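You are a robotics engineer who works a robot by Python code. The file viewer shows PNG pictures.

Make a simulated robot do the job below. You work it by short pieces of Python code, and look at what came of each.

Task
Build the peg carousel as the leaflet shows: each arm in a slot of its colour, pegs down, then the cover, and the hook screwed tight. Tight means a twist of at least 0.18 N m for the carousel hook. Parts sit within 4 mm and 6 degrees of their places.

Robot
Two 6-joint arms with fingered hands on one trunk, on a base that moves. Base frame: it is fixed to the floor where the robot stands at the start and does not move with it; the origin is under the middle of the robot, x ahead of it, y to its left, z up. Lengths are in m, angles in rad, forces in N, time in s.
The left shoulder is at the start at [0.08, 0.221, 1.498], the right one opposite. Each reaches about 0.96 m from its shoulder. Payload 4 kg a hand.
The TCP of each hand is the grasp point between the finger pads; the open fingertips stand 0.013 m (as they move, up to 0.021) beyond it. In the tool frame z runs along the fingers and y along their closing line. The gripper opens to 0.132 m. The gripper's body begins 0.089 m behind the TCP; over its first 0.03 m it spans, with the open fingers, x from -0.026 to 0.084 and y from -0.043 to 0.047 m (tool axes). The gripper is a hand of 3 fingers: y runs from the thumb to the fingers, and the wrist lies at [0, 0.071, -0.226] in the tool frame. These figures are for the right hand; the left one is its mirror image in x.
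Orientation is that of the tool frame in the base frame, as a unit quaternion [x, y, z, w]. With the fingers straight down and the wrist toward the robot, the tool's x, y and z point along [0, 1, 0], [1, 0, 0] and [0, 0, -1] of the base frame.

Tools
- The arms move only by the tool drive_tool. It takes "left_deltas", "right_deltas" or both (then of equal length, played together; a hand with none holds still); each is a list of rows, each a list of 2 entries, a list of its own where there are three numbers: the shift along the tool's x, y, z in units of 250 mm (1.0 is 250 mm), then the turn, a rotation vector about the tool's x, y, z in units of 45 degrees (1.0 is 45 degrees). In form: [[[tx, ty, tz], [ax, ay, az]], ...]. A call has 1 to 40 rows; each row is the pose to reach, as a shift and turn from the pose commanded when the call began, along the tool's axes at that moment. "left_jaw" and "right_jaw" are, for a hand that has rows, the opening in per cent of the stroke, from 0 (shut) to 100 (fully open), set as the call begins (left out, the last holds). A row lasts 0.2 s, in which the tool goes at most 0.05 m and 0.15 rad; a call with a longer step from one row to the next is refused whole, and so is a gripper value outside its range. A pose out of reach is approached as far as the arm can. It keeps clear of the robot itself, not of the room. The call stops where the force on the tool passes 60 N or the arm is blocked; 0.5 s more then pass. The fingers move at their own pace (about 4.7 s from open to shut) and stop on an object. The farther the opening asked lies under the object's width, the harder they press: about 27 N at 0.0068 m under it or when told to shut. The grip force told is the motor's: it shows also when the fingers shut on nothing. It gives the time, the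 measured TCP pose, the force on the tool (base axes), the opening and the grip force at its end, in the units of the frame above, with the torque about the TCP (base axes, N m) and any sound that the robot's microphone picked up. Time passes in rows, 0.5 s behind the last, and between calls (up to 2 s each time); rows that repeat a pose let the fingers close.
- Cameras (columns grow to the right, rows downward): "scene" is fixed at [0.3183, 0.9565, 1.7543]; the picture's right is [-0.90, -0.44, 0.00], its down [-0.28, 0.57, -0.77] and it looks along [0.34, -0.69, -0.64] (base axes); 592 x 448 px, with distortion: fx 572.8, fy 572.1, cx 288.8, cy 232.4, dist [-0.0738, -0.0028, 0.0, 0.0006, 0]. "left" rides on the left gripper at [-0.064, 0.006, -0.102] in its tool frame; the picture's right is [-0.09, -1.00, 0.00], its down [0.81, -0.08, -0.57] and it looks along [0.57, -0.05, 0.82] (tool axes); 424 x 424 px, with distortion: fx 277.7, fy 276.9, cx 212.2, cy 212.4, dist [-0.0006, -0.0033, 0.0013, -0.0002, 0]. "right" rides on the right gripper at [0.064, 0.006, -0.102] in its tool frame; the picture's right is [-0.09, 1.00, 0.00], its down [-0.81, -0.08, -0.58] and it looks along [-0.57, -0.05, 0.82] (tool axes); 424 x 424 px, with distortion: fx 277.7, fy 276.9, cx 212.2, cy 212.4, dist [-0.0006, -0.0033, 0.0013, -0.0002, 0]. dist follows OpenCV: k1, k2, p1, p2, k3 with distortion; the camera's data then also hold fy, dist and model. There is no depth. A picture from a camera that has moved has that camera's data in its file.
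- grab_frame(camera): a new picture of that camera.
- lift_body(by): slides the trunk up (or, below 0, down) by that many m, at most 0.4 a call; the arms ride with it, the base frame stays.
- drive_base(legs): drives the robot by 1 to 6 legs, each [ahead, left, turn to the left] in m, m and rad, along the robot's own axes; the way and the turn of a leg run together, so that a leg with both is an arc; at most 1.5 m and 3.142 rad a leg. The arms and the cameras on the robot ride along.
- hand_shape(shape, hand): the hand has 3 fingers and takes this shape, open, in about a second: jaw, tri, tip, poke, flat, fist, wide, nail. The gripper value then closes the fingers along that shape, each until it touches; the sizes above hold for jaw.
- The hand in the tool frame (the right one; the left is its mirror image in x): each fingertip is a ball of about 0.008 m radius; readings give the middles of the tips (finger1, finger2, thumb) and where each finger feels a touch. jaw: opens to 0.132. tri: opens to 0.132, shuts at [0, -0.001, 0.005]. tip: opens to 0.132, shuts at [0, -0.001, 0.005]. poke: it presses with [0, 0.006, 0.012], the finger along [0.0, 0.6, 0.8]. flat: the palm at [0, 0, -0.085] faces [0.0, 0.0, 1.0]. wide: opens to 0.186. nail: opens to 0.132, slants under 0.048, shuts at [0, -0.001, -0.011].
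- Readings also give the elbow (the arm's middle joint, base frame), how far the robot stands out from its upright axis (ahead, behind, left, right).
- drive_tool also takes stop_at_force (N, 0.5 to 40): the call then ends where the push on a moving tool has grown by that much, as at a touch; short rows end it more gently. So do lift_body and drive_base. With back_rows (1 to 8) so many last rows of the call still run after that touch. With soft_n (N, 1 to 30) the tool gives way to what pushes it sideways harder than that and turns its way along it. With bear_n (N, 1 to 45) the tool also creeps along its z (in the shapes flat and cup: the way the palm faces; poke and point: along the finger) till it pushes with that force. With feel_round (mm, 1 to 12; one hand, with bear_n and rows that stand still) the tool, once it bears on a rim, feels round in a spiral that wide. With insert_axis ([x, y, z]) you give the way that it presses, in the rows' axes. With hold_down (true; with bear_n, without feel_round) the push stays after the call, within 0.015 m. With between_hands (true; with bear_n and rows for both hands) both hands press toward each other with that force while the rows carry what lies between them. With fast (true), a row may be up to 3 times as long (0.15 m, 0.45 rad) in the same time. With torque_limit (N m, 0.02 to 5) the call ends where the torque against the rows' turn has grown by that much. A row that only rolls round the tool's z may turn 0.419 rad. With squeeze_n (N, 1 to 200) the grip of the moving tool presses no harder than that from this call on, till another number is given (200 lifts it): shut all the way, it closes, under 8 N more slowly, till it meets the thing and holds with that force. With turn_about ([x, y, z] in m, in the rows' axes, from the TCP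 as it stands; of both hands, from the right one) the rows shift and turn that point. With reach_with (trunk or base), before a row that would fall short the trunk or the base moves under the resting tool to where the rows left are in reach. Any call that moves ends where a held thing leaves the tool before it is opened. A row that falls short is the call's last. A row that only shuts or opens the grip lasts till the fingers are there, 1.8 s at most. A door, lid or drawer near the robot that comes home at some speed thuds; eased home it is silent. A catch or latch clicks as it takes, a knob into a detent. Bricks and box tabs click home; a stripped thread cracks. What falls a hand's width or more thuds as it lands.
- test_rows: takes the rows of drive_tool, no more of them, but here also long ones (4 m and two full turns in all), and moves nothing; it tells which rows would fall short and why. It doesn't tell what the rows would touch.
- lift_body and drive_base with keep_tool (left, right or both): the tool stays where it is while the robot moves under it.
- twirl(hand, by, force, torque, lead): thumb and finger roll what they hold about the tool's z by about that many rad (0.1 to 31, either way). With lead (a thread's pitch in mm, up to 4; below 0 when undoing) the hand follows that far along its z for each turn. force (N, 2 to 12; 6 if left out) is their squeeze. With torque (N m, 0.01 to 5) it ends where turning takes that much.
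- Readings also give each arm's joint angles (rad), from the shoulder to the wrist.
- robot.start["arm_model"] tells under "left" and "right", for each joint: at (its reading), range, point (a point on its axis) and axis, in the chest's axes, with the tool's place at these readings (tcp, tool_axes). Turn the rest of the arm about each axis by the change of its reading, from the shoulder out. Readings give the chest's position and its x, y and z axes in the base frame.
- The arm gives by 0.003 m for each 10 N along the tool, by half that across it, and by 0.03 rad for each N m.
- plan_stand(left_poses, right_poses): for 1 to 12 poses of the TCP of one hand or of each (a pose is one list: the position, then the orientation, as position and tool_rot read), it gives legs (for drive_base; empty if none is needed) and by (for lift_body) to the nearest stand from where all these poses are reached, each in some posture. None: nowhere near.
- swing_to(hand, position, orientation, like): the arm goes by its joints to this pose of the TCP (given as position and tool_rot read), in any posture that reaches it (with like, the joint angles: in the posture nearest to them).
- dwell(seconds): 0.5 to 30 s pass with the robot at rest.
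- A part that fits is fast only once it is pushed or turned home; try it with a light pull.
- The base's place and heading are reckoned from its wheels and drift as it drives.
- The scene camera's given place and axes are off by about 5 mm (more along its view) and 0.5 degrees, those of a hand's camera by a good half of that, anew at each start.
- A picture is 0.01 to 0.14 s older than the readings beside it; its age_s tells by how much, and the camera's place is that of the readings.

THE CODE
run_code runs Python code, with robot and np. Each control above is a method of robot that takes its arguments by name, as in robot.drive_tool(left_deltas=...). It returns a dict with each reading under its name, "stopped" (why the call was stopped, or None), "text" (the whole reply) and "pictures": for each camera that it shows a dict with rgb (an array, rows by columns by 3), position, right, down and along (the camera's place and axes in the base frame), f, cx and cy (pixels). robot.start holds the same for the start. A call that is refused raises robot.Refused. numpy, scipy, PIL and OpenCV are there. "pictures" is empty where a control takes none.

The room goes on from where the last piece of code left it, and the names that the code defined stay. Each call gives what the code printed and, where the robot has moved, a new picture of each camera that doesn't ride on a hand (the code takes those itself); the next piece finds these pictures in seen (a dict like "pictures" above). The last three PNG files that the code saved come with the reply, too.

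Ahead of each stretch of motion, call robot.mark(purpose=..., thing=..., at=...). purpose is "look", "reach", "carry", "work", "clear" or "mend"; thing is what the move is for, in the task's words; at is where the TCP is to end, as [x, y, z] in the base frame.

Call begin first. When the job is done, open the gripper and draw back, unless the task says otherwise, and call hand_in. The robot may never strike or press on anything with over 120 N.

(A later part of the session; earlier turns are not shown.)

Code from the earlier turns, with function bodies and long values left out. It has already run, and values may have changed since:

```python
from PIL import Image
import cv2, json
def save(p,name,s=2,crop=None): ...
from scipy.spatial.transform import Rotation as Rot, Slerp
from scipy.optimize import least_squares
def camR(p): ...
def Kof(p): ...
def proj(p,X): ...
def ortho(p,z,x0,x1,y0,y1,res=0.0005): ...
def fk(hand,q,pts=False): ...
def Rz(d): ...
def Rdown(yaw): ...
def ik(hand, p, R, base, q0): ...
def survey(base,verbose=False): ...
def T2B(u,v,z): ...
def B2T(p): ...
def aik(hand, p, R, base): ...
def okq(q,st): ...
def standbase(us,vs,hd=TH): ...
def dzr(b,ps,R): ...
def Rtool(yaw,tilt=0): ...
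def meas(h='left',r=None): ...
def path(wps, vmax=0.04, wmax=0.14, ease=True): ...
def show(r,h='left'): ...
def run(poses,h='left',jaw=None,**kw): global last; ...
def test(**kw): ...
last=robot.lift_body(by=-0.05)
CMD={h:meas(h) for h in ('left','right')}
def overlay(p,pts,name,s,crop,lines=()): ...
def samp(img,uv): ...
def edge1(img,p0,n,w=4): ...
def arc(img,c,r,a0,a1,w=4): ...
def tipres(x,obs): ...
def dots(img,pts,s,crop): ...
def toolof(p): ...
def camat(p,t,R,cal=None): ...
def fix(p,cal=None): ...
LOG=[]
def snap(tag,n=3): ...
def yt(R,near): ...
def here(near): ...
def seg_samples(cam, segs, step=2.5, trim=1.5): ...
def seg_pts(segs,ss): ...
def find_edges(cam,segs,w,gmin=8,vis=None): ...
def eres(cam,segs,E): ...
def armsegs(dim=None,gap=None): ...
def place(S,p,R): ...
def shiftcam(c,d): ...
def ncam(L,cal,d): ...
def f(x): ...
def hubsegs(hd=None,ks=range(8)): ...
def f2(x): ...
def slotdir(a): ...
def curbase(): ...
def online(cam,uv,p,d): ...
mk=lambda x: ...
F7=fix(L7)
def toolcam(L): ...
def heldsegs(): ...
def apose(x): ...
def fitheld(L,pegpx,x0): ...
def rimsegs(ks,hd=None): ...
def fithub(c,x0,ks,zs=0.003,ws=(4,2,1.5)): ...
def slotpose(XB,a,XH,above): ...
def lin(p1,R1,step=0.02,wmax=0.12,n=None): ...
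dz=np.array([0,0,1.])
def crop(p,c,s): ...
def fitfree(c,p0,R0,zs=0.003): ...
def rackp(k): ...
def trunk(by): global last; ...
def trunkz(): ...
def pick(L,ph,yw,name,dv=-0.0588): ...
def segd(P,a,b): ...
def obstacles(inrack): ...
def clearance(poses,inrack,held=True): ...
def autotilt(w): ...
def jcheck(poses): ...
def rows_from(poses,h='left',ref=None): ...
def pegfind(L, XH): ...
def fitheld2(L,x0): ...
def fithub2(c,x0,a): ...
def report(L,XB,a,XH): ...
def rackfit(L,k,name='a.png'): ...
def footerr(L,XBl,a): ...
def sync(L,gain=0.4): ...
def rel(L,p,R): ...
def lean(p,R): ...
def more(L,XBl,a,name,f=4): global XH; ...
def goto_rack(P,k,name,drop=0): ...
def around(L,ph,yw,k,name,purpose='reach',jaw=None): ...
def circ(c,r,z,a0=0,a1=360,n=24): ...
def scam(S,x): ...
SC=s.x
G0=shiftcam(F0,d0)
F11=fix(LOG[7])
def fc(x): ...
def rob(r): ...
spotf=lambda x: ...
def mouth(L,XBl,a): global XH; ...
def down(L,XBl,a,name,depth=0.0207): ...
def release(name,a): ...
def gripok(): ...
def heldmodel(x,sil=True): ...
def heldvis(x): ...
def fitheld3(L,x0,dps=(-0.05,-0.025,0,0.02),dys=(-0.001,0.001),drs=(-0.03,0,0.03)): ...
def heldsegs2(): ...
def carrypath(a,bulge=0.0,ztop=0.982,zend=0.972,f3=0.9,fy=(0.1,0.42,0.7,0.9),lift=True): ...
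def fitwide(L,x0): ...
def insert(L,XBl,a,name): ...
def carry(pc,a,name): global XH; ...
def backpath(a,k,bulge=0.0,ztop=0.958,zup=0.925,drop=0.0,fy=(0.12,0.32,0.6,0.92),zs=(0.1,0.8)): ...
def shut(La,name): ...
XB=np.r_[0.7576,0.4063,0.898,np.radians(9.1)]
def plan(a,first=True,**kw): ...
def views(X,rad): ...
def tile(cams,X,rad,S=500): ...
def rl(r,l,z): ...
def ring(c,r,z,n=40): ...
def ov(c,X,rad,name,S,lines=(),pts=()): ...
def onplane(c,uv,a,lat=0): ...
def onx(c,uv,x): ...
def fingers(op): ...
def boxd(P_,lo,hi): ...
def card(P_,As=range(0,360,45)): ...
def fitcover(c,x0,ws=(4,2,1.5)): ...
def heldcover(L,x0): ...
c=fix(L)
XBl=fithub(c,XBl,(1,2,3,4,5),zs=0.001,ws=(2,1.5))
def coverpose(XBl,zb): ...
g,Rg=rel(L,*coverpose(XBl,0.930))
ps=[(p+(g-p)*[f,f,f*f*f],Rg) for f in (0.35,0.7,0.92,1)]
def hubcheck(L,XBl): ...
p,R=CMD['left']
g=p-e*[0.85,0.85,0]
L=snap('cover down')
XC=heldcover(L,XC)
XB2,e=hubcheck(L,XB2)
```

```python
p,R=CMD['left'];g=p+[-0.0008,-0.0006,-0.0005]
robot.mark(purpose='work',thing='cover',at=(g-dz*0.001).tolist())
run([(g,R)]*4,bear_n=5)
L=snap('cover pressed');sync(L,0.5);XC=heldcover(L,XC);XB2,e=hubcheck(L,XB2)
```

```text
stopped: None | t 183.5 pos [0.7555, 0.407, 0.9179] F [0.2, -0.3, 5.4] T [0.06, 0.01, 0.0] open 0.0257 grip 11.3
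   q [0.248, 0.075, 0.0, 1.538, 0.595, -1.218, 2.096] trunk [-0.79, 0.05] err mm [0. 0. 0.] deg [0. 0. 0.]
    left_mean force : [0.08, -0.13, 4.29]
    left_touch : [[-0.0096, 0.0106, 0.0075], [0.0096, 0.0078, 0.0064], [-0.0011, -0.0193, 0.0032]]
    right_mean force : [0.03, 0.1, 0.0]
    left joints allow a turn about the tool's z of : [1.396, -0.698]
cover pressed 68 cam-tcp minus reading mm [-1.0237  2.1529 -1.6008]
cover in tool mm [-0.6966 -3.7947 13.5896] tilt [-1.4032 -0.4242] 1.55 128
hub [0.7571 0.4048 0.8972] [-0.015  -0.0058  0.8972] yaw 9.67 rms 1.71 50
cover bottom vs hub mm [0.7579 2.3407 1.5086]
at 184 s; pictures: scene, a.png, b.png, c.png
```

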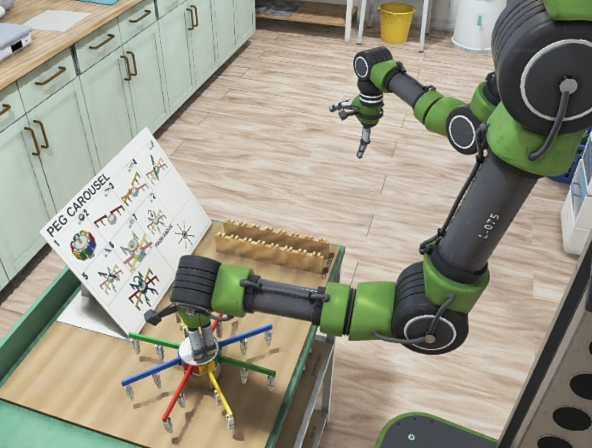

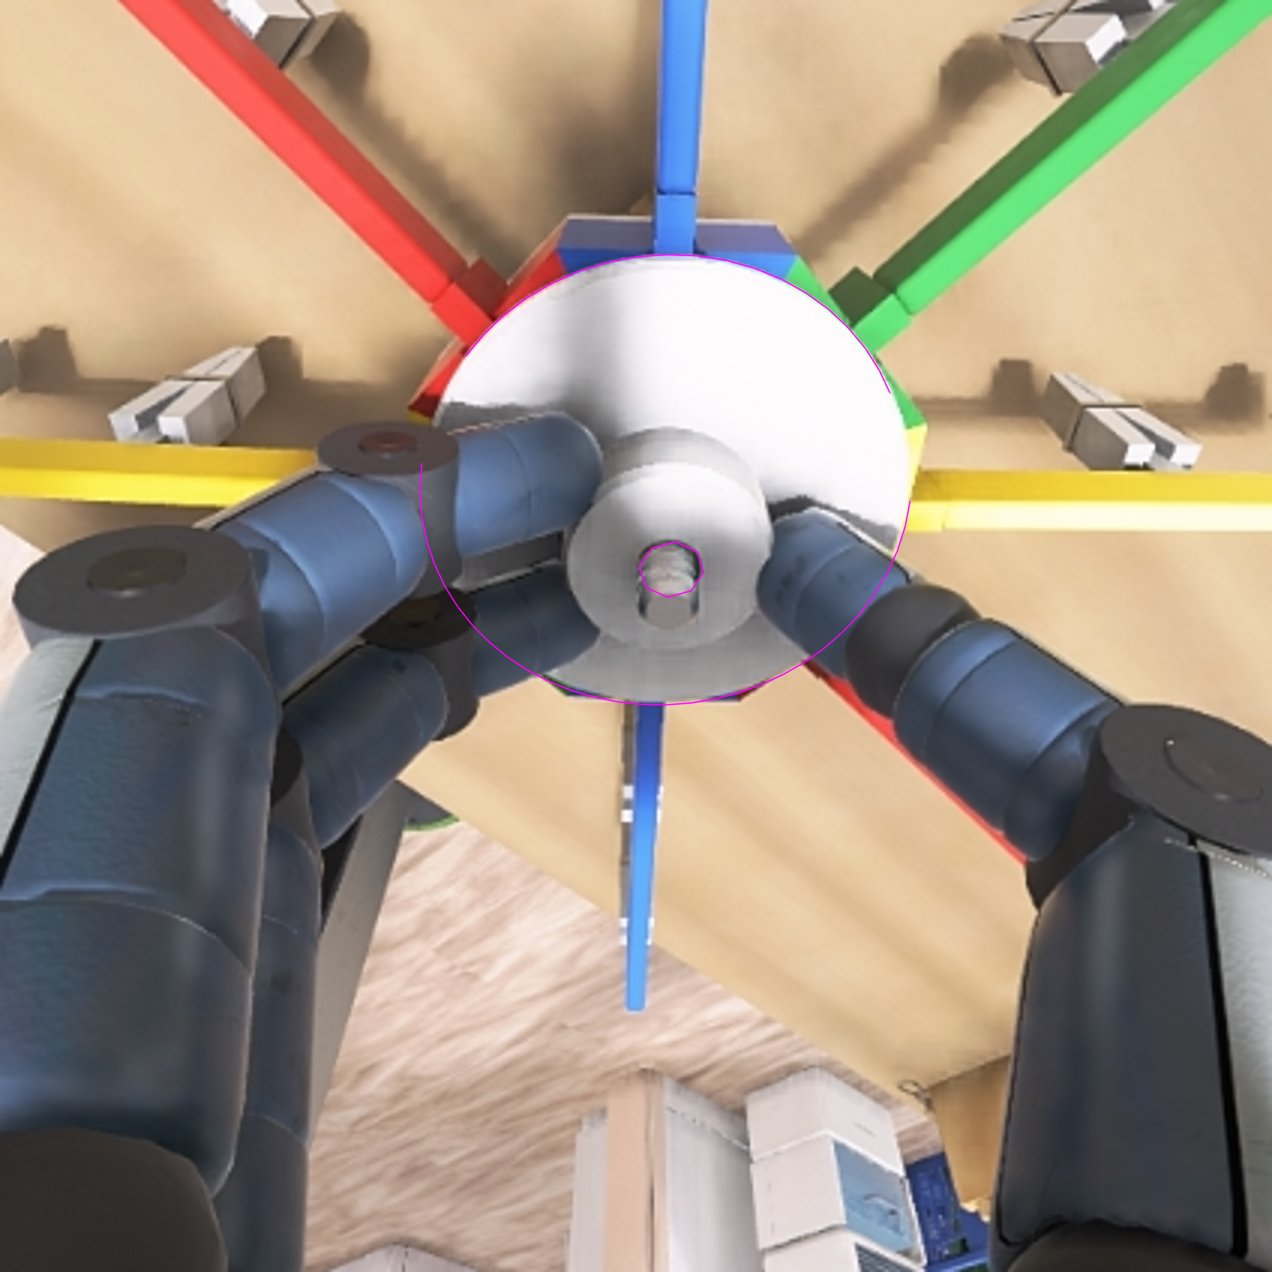

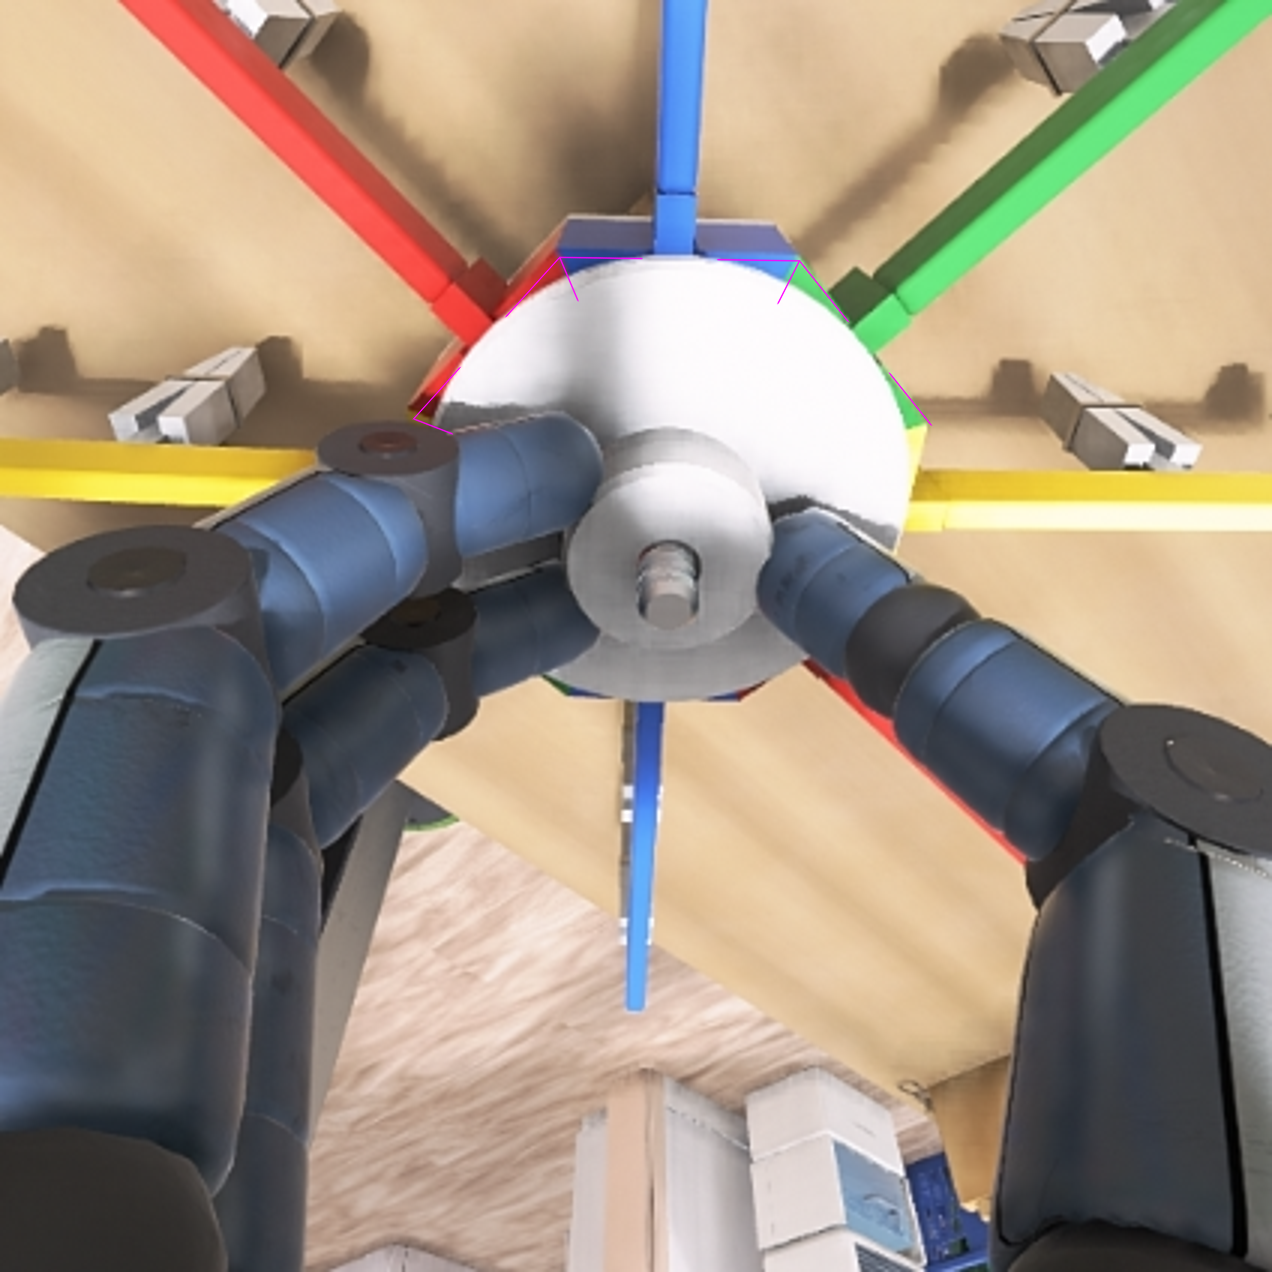

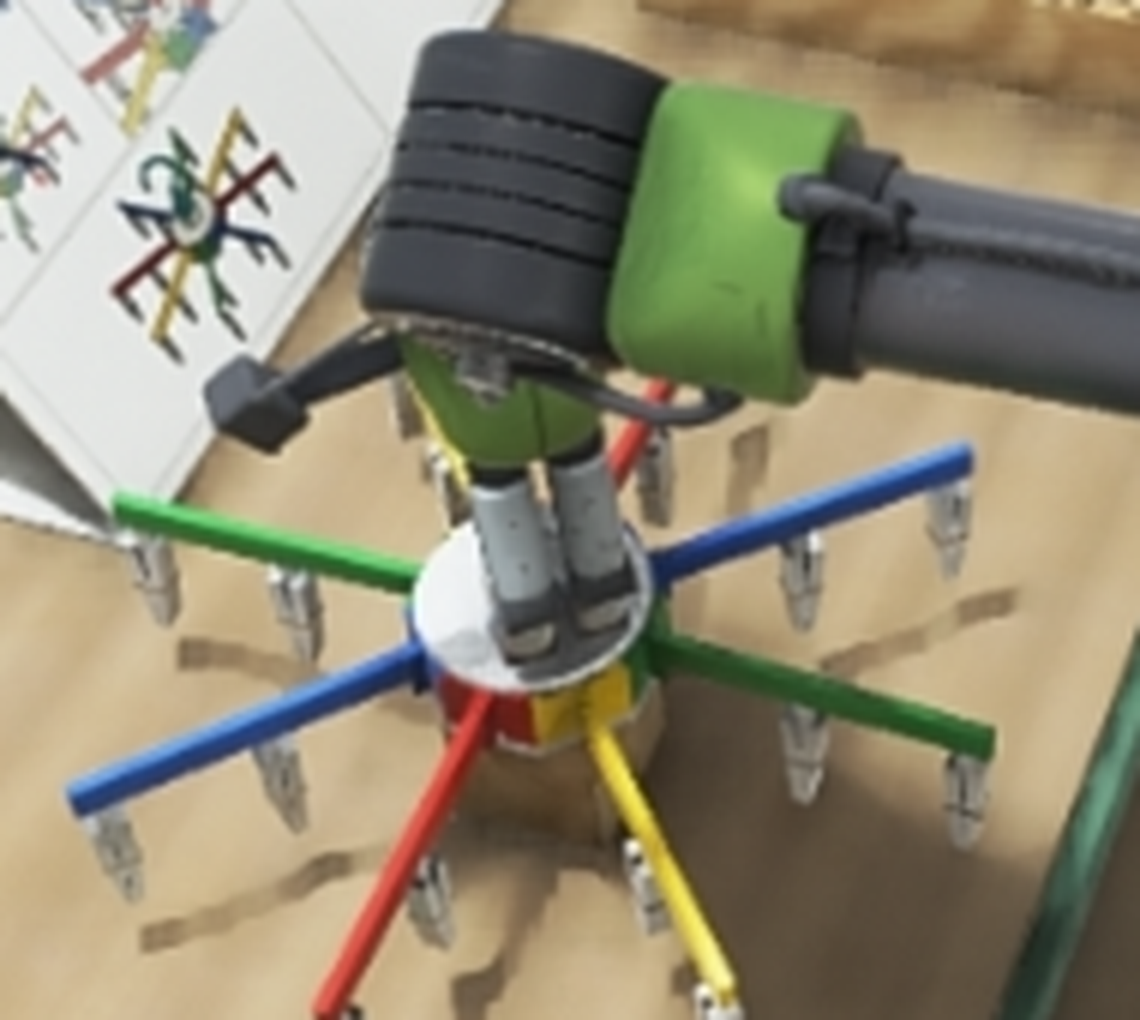

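```python
def tealness(rgb):
    a=rgb.astype(float);return (np.minimum(a[...,1],a[...,2]*1.15)-a[...,0]-1.0*np.abs(a[...,1]-a[...,2]))/(a[...,1]+25)
hviews=[fix(LOG[62]),fix(LOG[63]),F7,F11,G0,fix(LOG[65]),scam(LOG[62]['S'],SC)]
# x,y,z0,yaw, rn,hn,hc,rc, ringz,ringR,rod,off,a0,a1,zk
HM=np.array([0.817,0.186,0.8095,np.radians(103),0.014,0.018,0.005,0.009,0.062,0.025,0.004,0.0,np.radians(-35),np.radians(215),0.033])
def hookrod(m):
    a=np.linspace(m[12],m[13],25);ar=np.stack([m[11]+m[9]*np.cos(a),0*a,m[8]+m[9]*np.sin(a)],1)
    return np.vstack([ar,[[0,0,m[14]],[0,0,m[5]]]])
def hookframe(m): return m[:3],Rz(np.degrees(m[3]))
def hooksd(c,uv,m,fr=None):
    # signed distance (px) of pixels to the silhouette
    p0,R0=fr or hookframe(m)
    n=cv2.undistortPoints(uv[:,None,:].astype(float),Kof(c),np.array(c['dist'],float))[:,0];D=np.c_[n,np.ones(len(n))]@camR(c).T@R0;D/=np.linalg.norm(D,axis=1)[:,None];o=R0.T@(c['position']-p0)
    Q=hookrod(m);A=Q[:-1]-o;B=np.diff(Q,axis=0)
    Ap=A[None]-(D@A.T)[...,None]*D[:,None];Bp=B[None]-(D@B.T)[...,None]*D[:,None]
    t=np.clip(-(Ap*Bp).sum(2)/((Bp*Bp).sum(2)+1e-12),0,1);d1=np.linalg.norm(Ap+t[...,None]*Bp,axis=2).min(1)-m[10]
    d1=d1/np.linalg.norm(o-[0,0,0.06])*c['f']
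    H=cv2.convexHull(proj(c,place(np.vstack([ring([0,0],m[4],0),ring([0,0],m[4],m[5]),ring([0,0],m[7],m[5]+m[6])]),p0,R0)).astype(np.float32),returnPoints=False)[:,0]
    V_=proj(c,place(np.vstack([ring([0,0],m[4],0),ring([0,0],m[4],m[5]),ring([0,0],m[7],m[5]+m[6])]),p0,R0))[H];E_=np.roll(V_,-1,0)-V_;k=np.linalg.norm(E_,axis=1)>1e-6;V_=V_[k];E_=E_[k]
    N=np.stack([E_[:,1],-E_[:,0]],1)/np.linalg.norm(E_,axis=1)[:,None];N*=np.sign(((V_-V_.mean(0))*N).sum(1))[:,None]
    d2=((uv[:,None]-V_[None])*N[None]).sum(2).max(1)
    return np.minimum(d1,d2)
def tealedge(c,thr=0.12,up=4,dark=True):
    T=cv2.resize(tealness(c['rgb']),None,fx=up,fy=up,interpolation=cv2.INTER_LINEAR)
    hi=T>0.4;nl,lab=cv2.connectedComponents((T>thr).astype(np.uint8));keep=[l for l in np.unique(lab[hi]) if l and (hi&(lab==l)).sum()>200]
    cs,_=cv2.findContours(np.isin(lab,keep).astype(np.uint8),cv2.RETR_LIST,cv2.CHAIN_APPROX_NONE)
    uv=(np.vstack([x[:,0] for x in cs])[::up]+0.5)/up-0.5;Hh,W=c['rgb'].shape[:2]
    return uv[(uv[:,0]>1)&(uv[:,1]>1)&(uv[:,0]<W-2)&(uv[:,1]<Hh-2)]
EU=[]
for c in hviews:
    uv=tealedge(c);EU.append(uv[np.abs(hooksd(c,uv,HM))<14])
use=[0,1,2,3,4,6]
def fr_(x): return np.r_[np.concatenate([hooksd(hviews[i],EU[i]+x[15+2*k:17+2*k],x[:15])/0.5 for k,i in enumerate(use)]),(x[2]-0.8105)/0.0002,x[15:]/0.3]
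s=least_squares(fr_,np.r_[HM,np.zeros(2*len(use))],x_scale=np.r_[[0.001]*3,0.03,[0.001]*8,0.05,0.05,0.001,np.ones(2*len(use))],loss='soft_l1',max_nfev=60)
HM=s.x[:15];print(HM,np.degrees(HM[[3,12,13]]),s.x[15:],np.median(np.abs(s.fun)))
def hooklines(m,fr=None):
    p0,R0=fr or hookframe(m);return [place(x,p0,R0) for x in (hookrod(m),ring([0,0],m[4],0),ring([0,0],m[4],m[5]),ring([0,0],m[7],m[5]+m[6]))]
def segs_(ls): return [l[i:i+2] for l in ls for i in range(len(l)-1)]
ims=[]
for c in [hviews[i] for i in use]:
    ov(c,np.r_[HM[:2],0.85],0.055,'t.png',600,segs_(hooklines(HM)));ims.append(cv2.resize(np.array(Image.open('t.png')),(600,600)))
import os;os.remove('t.png')
Image.fromarray(np.vstack([np.hstack(ims[:3]),np.hstack(ims[3:])])).save('a.png')
```

```text
[ 0.8172  0.1876  0.8116  1.7266  0.0133  0.0179  0.0036  0.0108  0.0621  0.0237  0.0035  0.0002 -0.1648  4.0322  0.0352] [ 98.925   -9.4416 231.027 ] [ 0.0977  0.147   0.5055 -1.1759  0.049   1.1975 -0.6646 -0.4125 -2.0739 -0.0338 -0.0354  0.3122] 0.42578224776794543
t.png (101, 196, 231, 326) 5
t.png (38, 282, 218, 462) 3
t.png (178, 212, 286, 320) 6
t.png (169, 241, 299, 371) 5
t.png (124, -8, 254, 122) 5
t.png (208, 260, 256, 308) 12
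at 184 s; pictures: a.png
```

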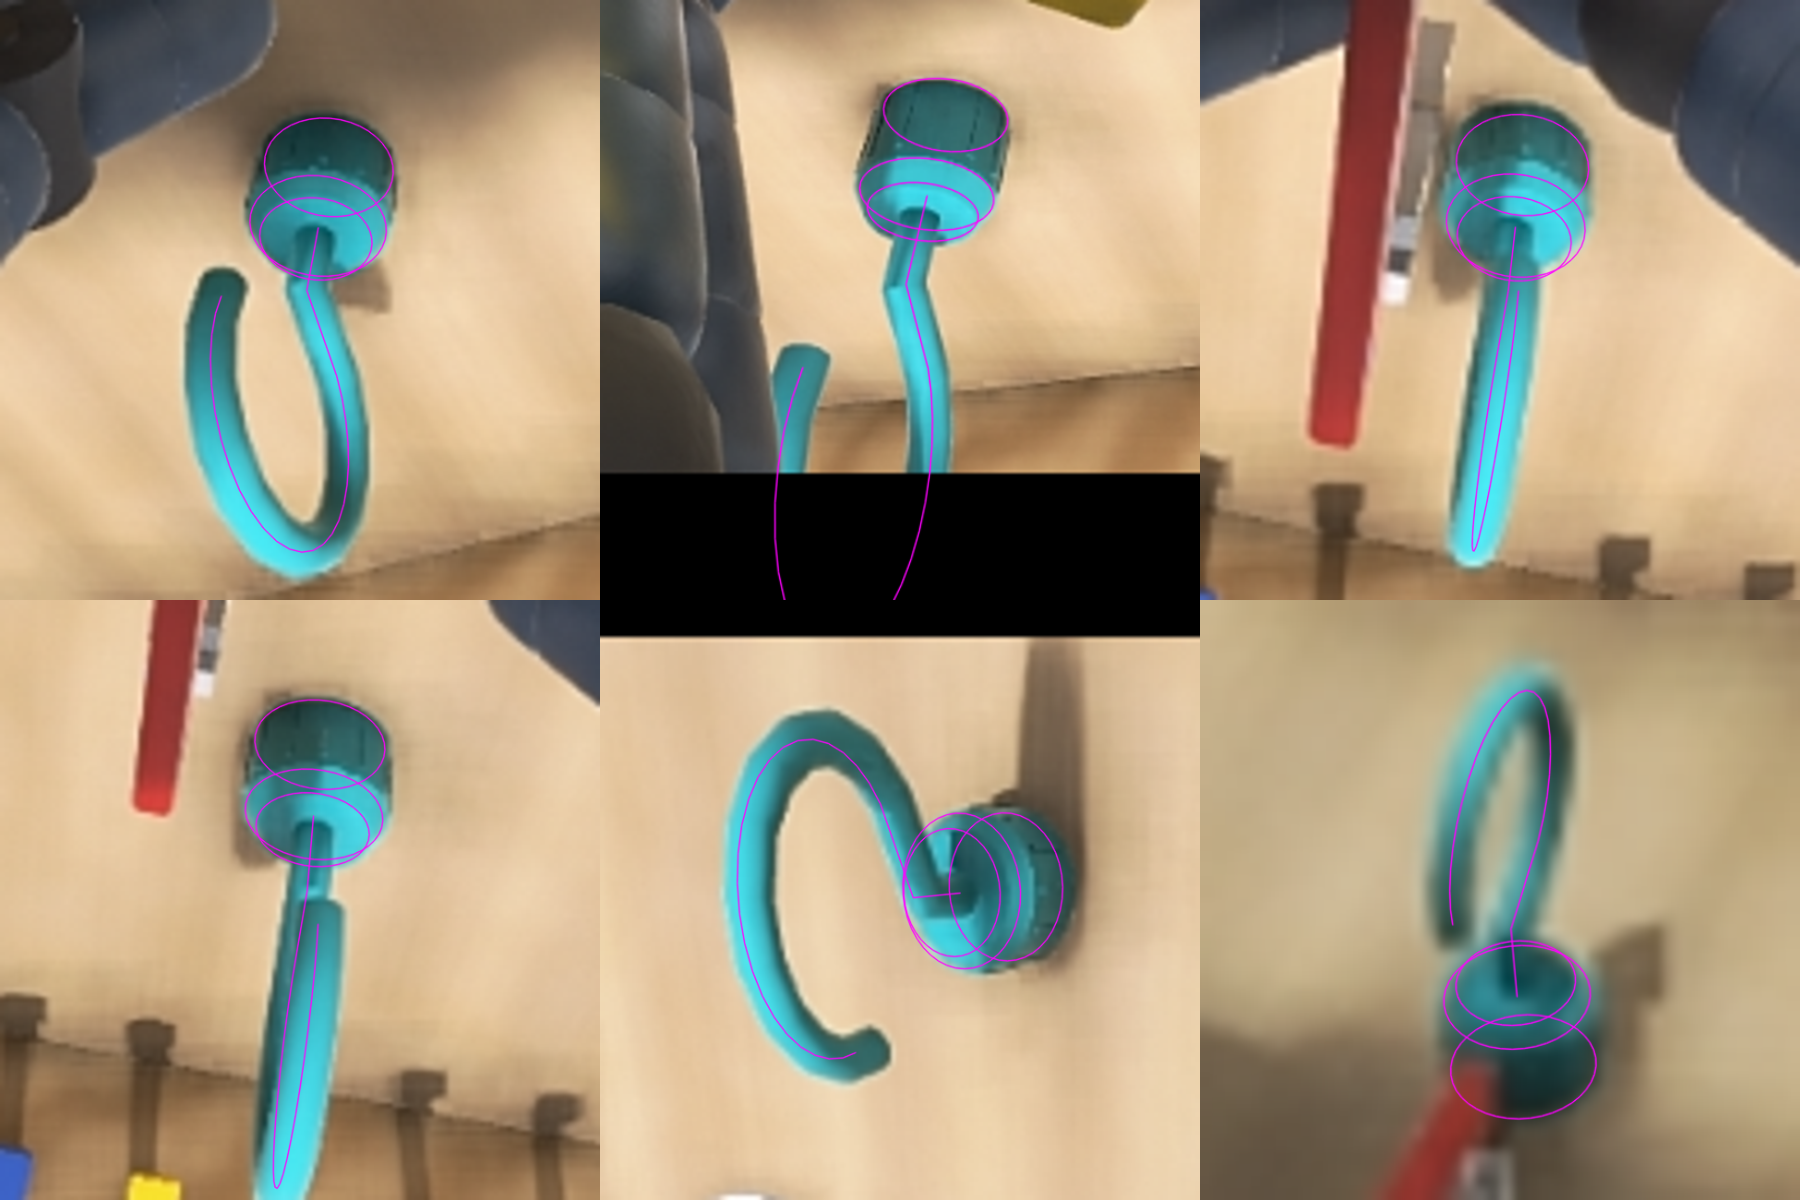

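```python
HM[2]=0.811;HM[4]=0.014;HM[5]=0.017;HM[6]=0.005;HM[7]=0.0105;HM[8]=0.0627;HM[14]=0.036;HM[10]=0.0037
b=np.mean([[l['r']['chest position'][0]-0.006,l['r']['chest position'][1]] for l in LOG[-10:]],0).tolist()+[0.17];print(b,np.mean([l['r']['chest position'][2]-1.4984 for l in LOG[-10:]]),trunkz())
for dx in (0,-0.02,-0.03,-0.04,-0.05,-0.06):
  for d_ in (0.07,0.08,0.09):
    o=[]
    for z in (0.932,0.941):
        Q=[aik('left',np.array([0.757,0.406,z])+Rtool(y)[:,1]*0.003,Rtool(y),[b[0]+dx,b[1],b[2],d_]) for y in range(-160,176,5)]
        o.append((round(min(q[0][5] for q in Q),3),round(min(q[1] for q in Q),4),round(min(q[0][3] for q in Q),2)))
    print(dx,d_,np.array(o).tolist())
for y in range(175,-170,-15):
    print(y,aik('left',np.array([0.757,0.406,0.937])+Rtool(y)[:,1]*0.003,Rtool(y),b+[0.09])[0].round(2),aik('left',np.array([0.757,0.406,0.937])+Rtool(y)[:,1]*0.003,Rtool(y),[b[0]-0.035,b[1],b[2],0.088])[0].round(2))
```

```text
[0.22024000000000005, 0.1306, 0.17] 0.03919000000000008 0.039999999999999994
0 0.07 [[-2.103, 0.0468, 0.94], [-2.136, 0.0523, 0.98]]
0 0.08 [[-2.065, 0.0407, 0.89], [-2.1, 0.0462, 0.93]]
0 0.09 [[-2.025, 0.0344, 0.83], [-2.062, 0.0401, 0.88]]
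-0.02 0.07 [[-2.049, 0.031, 0.8], [-2.085, 0.0363, 0.85]]
-0.02 0.08 [[-2.006, 0.025, 0.74], [-2.045, 0.0304, 0.79]]
-0.02 0.09 [[-1.958, 0.0189, 0.67], [-2.001, 0.0244, 0.73]]
-0.03 0.07 [[-2.015, 0.023, 0.72], [-2.054, 0.0282, 0.77]]
-0.03 0.08 [[-1.966, 0.017, 0.65], [-2.01, 0.0224, 0.71]]
-0.03 0.09 [[-1.91, 0.011, 0.56], [-1.961, 0.0164, 0.64]]
-0.04 0.07 [[-1.971, 0.0149, 0.62], [-2.016, 0.0201, 0.69]]
-0.04 0.08 [[-1.912, 0.009, 0.53], [-1.966, 0.0143, 0.61]]
-0.04 0.09 [[-1.841, 0.0031, 0.4], [-1.906, 0.0084, 0.52]]
-0.05 0.07 [[-1.91, 0.0068, 0.49], [-1.967, 0.0119, 0.58]]
-0.05 0.08 [[-1.839, 0.001, 0.32], [-1.903, 0.0062, 0.47]]
-0.05 0.09 [[-1.768, -0.0049, 0.21], [-1.832, 0.0004, 0.28]]
-0.06 0.07 [[-1.835, -0.0014, 0.21], [-1.897, 0.0037, 0.42]]
-0.06 0.08 [[-1.765, -0.0071, 0.21], [-1.828, -0.0019, 0.21]]
-0.06 0.09 [[-1.751, -0.0129, 0.21], [-1.761, -0.0077, 0.21]]
175 [ 0.16  0.02  0.    1.5   0.21 -0.86  2.81] [ 0.14  0.12  0.    1.39  0.2  -0.84  2.83]
160 [ 0.2   0.05  0.    1.48  0.43 -0.95  2.44] [ 0.18  0.14  0.    1.37  0.42 -0.93  2.45]
145 [ 0.24  0.08  0.    1.44  0.58 -1.09  2.13] [ 0.22  0.18  0.    1.32  0.57 -1.06  2.14]
130 [ 0.26  0.12  0.    1.38  0.66 -1.25  1.87] [ 0.24  0.22  0.    1.26  0.66 -1.22  1.87]
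115 [ 0.27  0.18  0.    1.31  0.7  -1.41  1.64] [ 0.25  0.28  0.    1.18  0.7  -1.37  1.64]
100 [ 0.28  0.24  0.    1.23  0.69 -1.56  1.43] [ 0.26  0.34  0.    1.09  0.7  -1.52  1.42]
85 [ 0.27  0.29  0.    1.15  0.65 -1.7   1.22] [ 0.25  0.41  0.    0.99  0.65 -1.65  1.2 ]
70 [ 0.25  0.35  0.    1.07  0.58 -1.82  1.  ] [ 0.23  0.47  0.    0.89  0.58 -1.76  0.98]
55 [ 0.22  0.4   0.    0.99  0.47 -1.92  0.78] [ 0.21  0.54  0.    0.78  0.47 -1.84  0.75]
40 [ 0.19  0.44  0.    0.93  0.34 -1.99  0.54] [ 0.18  0.59  0.    0.68  0.34 -1.89  0.52]
25 [ 0.16  0.47  0.    0.88  0.19 -2.03  0.3 ] [ 0.15  0.63  0.    0.61  0.19 -1.92  0.29]
10 [ 0.12  0.48  0.    0.86  0.03 -2.05  0.05] [ 0.12  0.66  0.    0.57  0.04 -1.92  0.06]
-5 [ 0.09  0.48  0.    0.87 -0.13 -2.04 -0.19] [ 0.08  0.65  0.    0.58 -0.12 -1.92 -0.17]
-20 [ 0.05  0.46  0.    0.91 -0.28 -2.01 -0.44] [ 0.05  0.61  0.    0.64 -0.27 -1.91 -0.41]
-35 [ 0.02  0.42  0.    0.96 -0.42 -1.95 -0.68] [ 0.02  0.56  0.    0.73 -0.41 -1.87 -0.64]
-50 [-0.01  0.37  0.    1.04 -0.54 -1.86 -0.91] [-0.01  0.5   0.    0.83 -0.53 -1.8  -0.87]
-65 [-0.03  0.32  0.    1.12 -0.63 -1.75 -1.13] [-0.03  0.44  0.    0.94 -0.62 -1.71 -1.09]
-80 [-0.04  0.26  0.    1.2  -0.68 -1.62 -1.34] [-0.04  0.37  0.    1.04 -0.68 -1.59 -1.31]
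-95 [-0.04  0.2   0.    1.28 -0.7  -1.48 -1.55] [-0.04  0.31  0.    1.14 -0.7  -1.45 -1.53]
-110 [-0.04  0.15  0.    1.35 -0.68 -1.32 -1.77] [-0.03  0.25  0.    1.22 -0.69 -1.29 -1.76]
-125 [-0.02  0.1   0.    1.41 -0.62 -1.16 -2.02] [-0.02  0.2   0.    1.29 -0.63 -1.14 -2.  ]
-140 [ 0.02  0.06  0.    1.46 -0.5  -1.   -2.3 ] [ 0.01  0.16  0.    1.35 -0.5  -0.99 -2.29]
-155 [ 0.06  0.03  0.    1.49 -0.31 -0.89 -2.65] [ 0.05  0.13  0.    1.38 -0.32 -0.88 -2.64]
at 184 s; pictures: none, as the robot has not moved
```

```python
p,R=CMD['left']
robot.mark(purpose='clear',thing='cover',at=(p+dz*0.001).tolist())
run([(p+dz*0.0008,R)],jaw=45)
h0=here(140);Rk=Rtool(146);gk=np.r_[HM[:2],0.8275]+Rk[:,1]*0.002
ps=path([h0,[h0[0]+0.002,h0[1]-0.004,0.945,140,0],[0.768,0.36,0.957,141,0],[0.805,0.225,0.943,145,0],[*gk[:2],0.926,146,0]],vmax=0.035)
jcheck(ps);print(test(left_deltas=rows_from(ps)))
robot.mark(purpose='reach',thing='hook',at=gk.tolist())
run(ps)
L=snap('hover hook');sync(L);print(last['left_fingertips'])
c=fix(L);overlay(c,[],'a.png',3,(0,0,424,424),segs_(hooklines(HM)))
save(L['S'],'c.png',6,(110,250,300,420))
```

```text
stopped: None | t 185.6 pos [0.7544, 0.4071, 0.9155] F [-0.1, 0.8, 0.8] T [-0.01, -0.01, -0.03] open 0.0617 grip 0.0
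   q [0.248, 0.073, 0.0, 1.539, 0.595, -1.218, 2.094] trunk [-0.79, 0.05] err mm [-0.6691 -0.4382 -2.6248] deg [0.09 0.02 0.  ]
    left_touch : [None, None, [0.0001, -0.039, 0.0129]]
    left joints allow a turn about the tool's z of : [1.396, -0.698]
rows 9 q5 min -1.271 q6 2.13 2.72 stretch left 0.109
every row is in reach
stopped: None | t 187.9 pos [0.8156, 0.1897, 0.9245] F [-0.3, 0.1, 0.0] T [0.0, 0.0, 0.01] open 0.06 grip 0.0
   q [-0.269, 0.244, 0.0, 1.346, 0.258, -0.942, 2.728] trunk [-0.79, 0.05] err mm [ 0.0344  0.9352 -1.5   ] deg [ 0.34  0.57 -0.21]
    left joints allow a turn about the tool's z of : [3.142, -0.175]
hover hook 69 cam-tcp minus reading mm [-1.6651 -0.4231 -0.2392]
[[-0.0123, 0.0377, 0.0059], [0.0117, 0.0376, 0.005], [0.0003, -0.0383, 0.0046]]
at 188 s; pictures: scene, a.png, c.png
```

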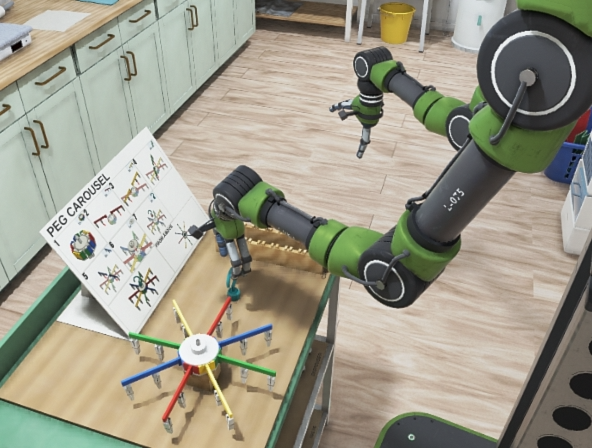

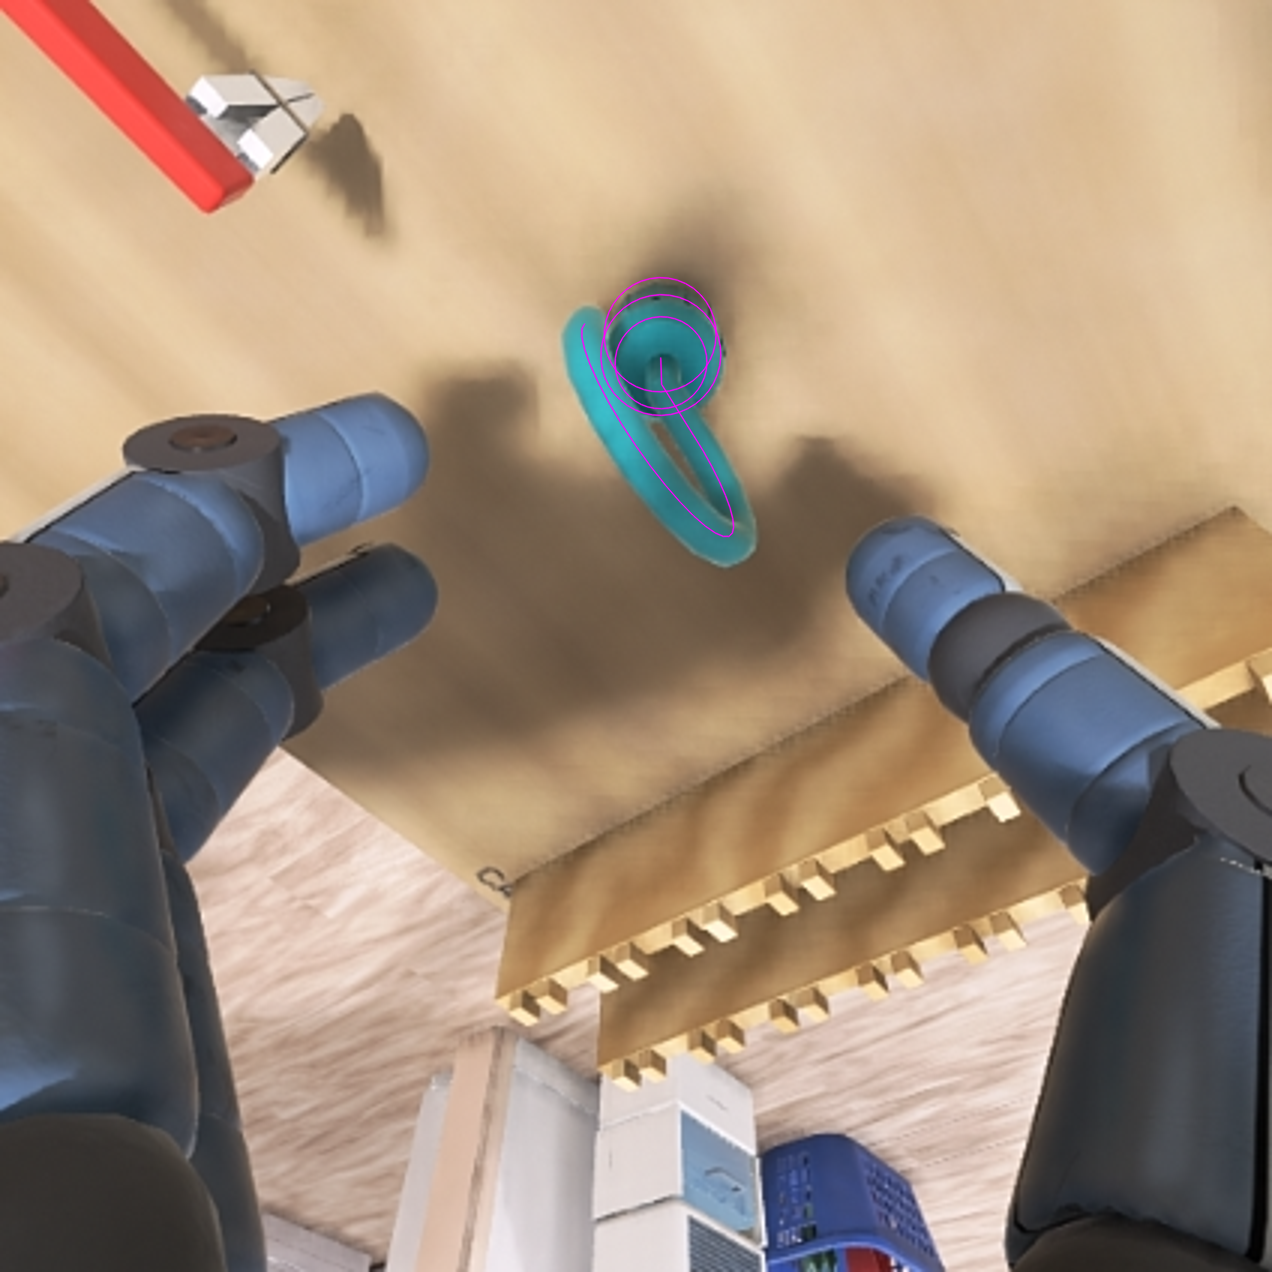

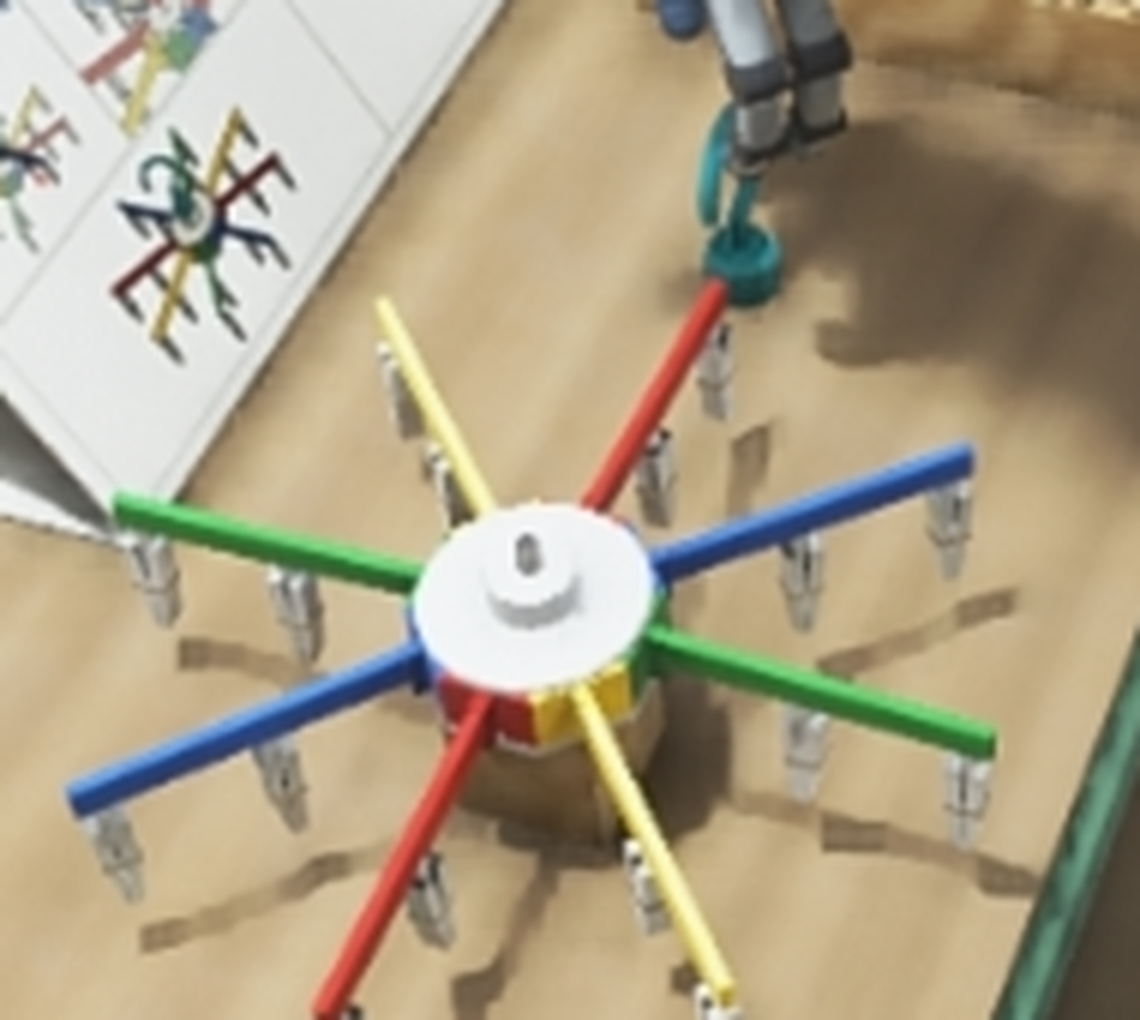

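```python
def fithook(c,x0,free=(0,1,5),tool=False,gate=12):
    # x: position of nut bottom (3), tilt about x,y (2), yaw
    F=np.diag([1,-1,-1.]) if tool else np.eye(3)
    fr=lambda x:(x[:3],Rot.from_rotvec([x[3],x[4],0]).as_matrix()@F@Rz(np.degrees(x[5])))
    x=np.array(x0,float);U_=tealedge(c);free=list(free);sig=np.array([0.01,0.01,0.002,0.05,0.05,1])
    for gt in (gate,3):
        uv=U_[np.abs(hooksd(c,U_,HM,fr(x)))<gt]
        def f(v):
            y=x.copy();y[free]=v;return np.r_[hooksd(c,uv,HM,fr(y))/0.7,(y-x0)/sig]
        s=least_squares(f,x[free],x_scale=np.array([0.001]*3+[0.02]*3)[free],loss='cauchy' if gt==3 else 'soft_l1',max_nfev=40);x[free]=s.x
    print('hook',x[:3]*(1000 if tool else 1),'tilt,yaw',np.degrees(x[3:]),'med',np.median(np.abs(s.fun)).round(2),len(uv),len(U_));return x,fr(x)
xk,fr=fithook(c,[*HM[:3],0,0,HM[3]])
gk=np.r_[xk[:2],0.828]+(L['tcp']-toolof(L)[0])*[1,1,0]-Rk[:,1]*0.0005
h0=here(146);ps=path([h0,[*gk[:2],0.9,146,0],[*gk,146,0]],vmax=0.022)
P_,r_=fingers(0.06);print(gk,[round(float((card(place(P_,p,R))-r_).min())*1000) for p,R in ps])
Q=place(hookrod(HM),*fr);print([round(float((np.linalg.norm(place(P_,p,R)[:,None]-Q[None],axis=2).min(1)-r_-0.004).min())*1000) for p,R in ps]);jcheck(ps)
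run(ps)
L=snap('around hook');sync(L)
t,Rt=toolof(L);tc=toolcam(L)
XK,fr=fithook(tc,[*(Rt.T@(xk[:3]-t)),0,0,xk[5]-np.radians(146+90)],free=(0,1,2,5),tool=True)
overlay(tc,[],'a.png',3,(0,0,424,424),segs_(hooklines(HM,fr)))
save(L['S'],'c.png',6,(150,210,300,360))
```

```text
hook [0.8168 0.186  0.811 ] tilt,yaw [ 0.      0.     98.9596] med 0.33 276 295
[0.8177 0.1859 0.828 ] [32, 28, 23, 21, 18, 18, 19]
[24, 13, 10, 12, 19, 17, 14]
rows 7 q5 min -0.906 q6 2.58 2.72 stretch left 0.0417
stopped: None | t 189.6 pos [0.8181, 0.1848, 0.8277] F [-0.2, 1.2, 3.3] T [0.08, 0.11, -0.03] open 0.06 grip 0.1
   q [-0.278, 0.337, 0.0, 0.915, 0.354, -0.604, 2.601] trunk [-0.79, 0.05] err mm [ 0.3697 -1.1277 -0.3   ] deg [ 0.11 -0.2   0.46]
    left_touch : [[-0.0105, 0.0388, 0.0146], [0.013, 0.0387, 0.0139], None]
    left joints allow a turn about the tool's z of : [1.047, -0.175]
around hook 70 cam-tcp minus reading mm [-0.0426  0.2671 -1.7362]
hook [-0.1366  2.1951 16.0506] tilt,yaw [   0.        0.     -136.6525] med 0.99 830 927
at 190 s; pictures: scene, a.png, c.png
```

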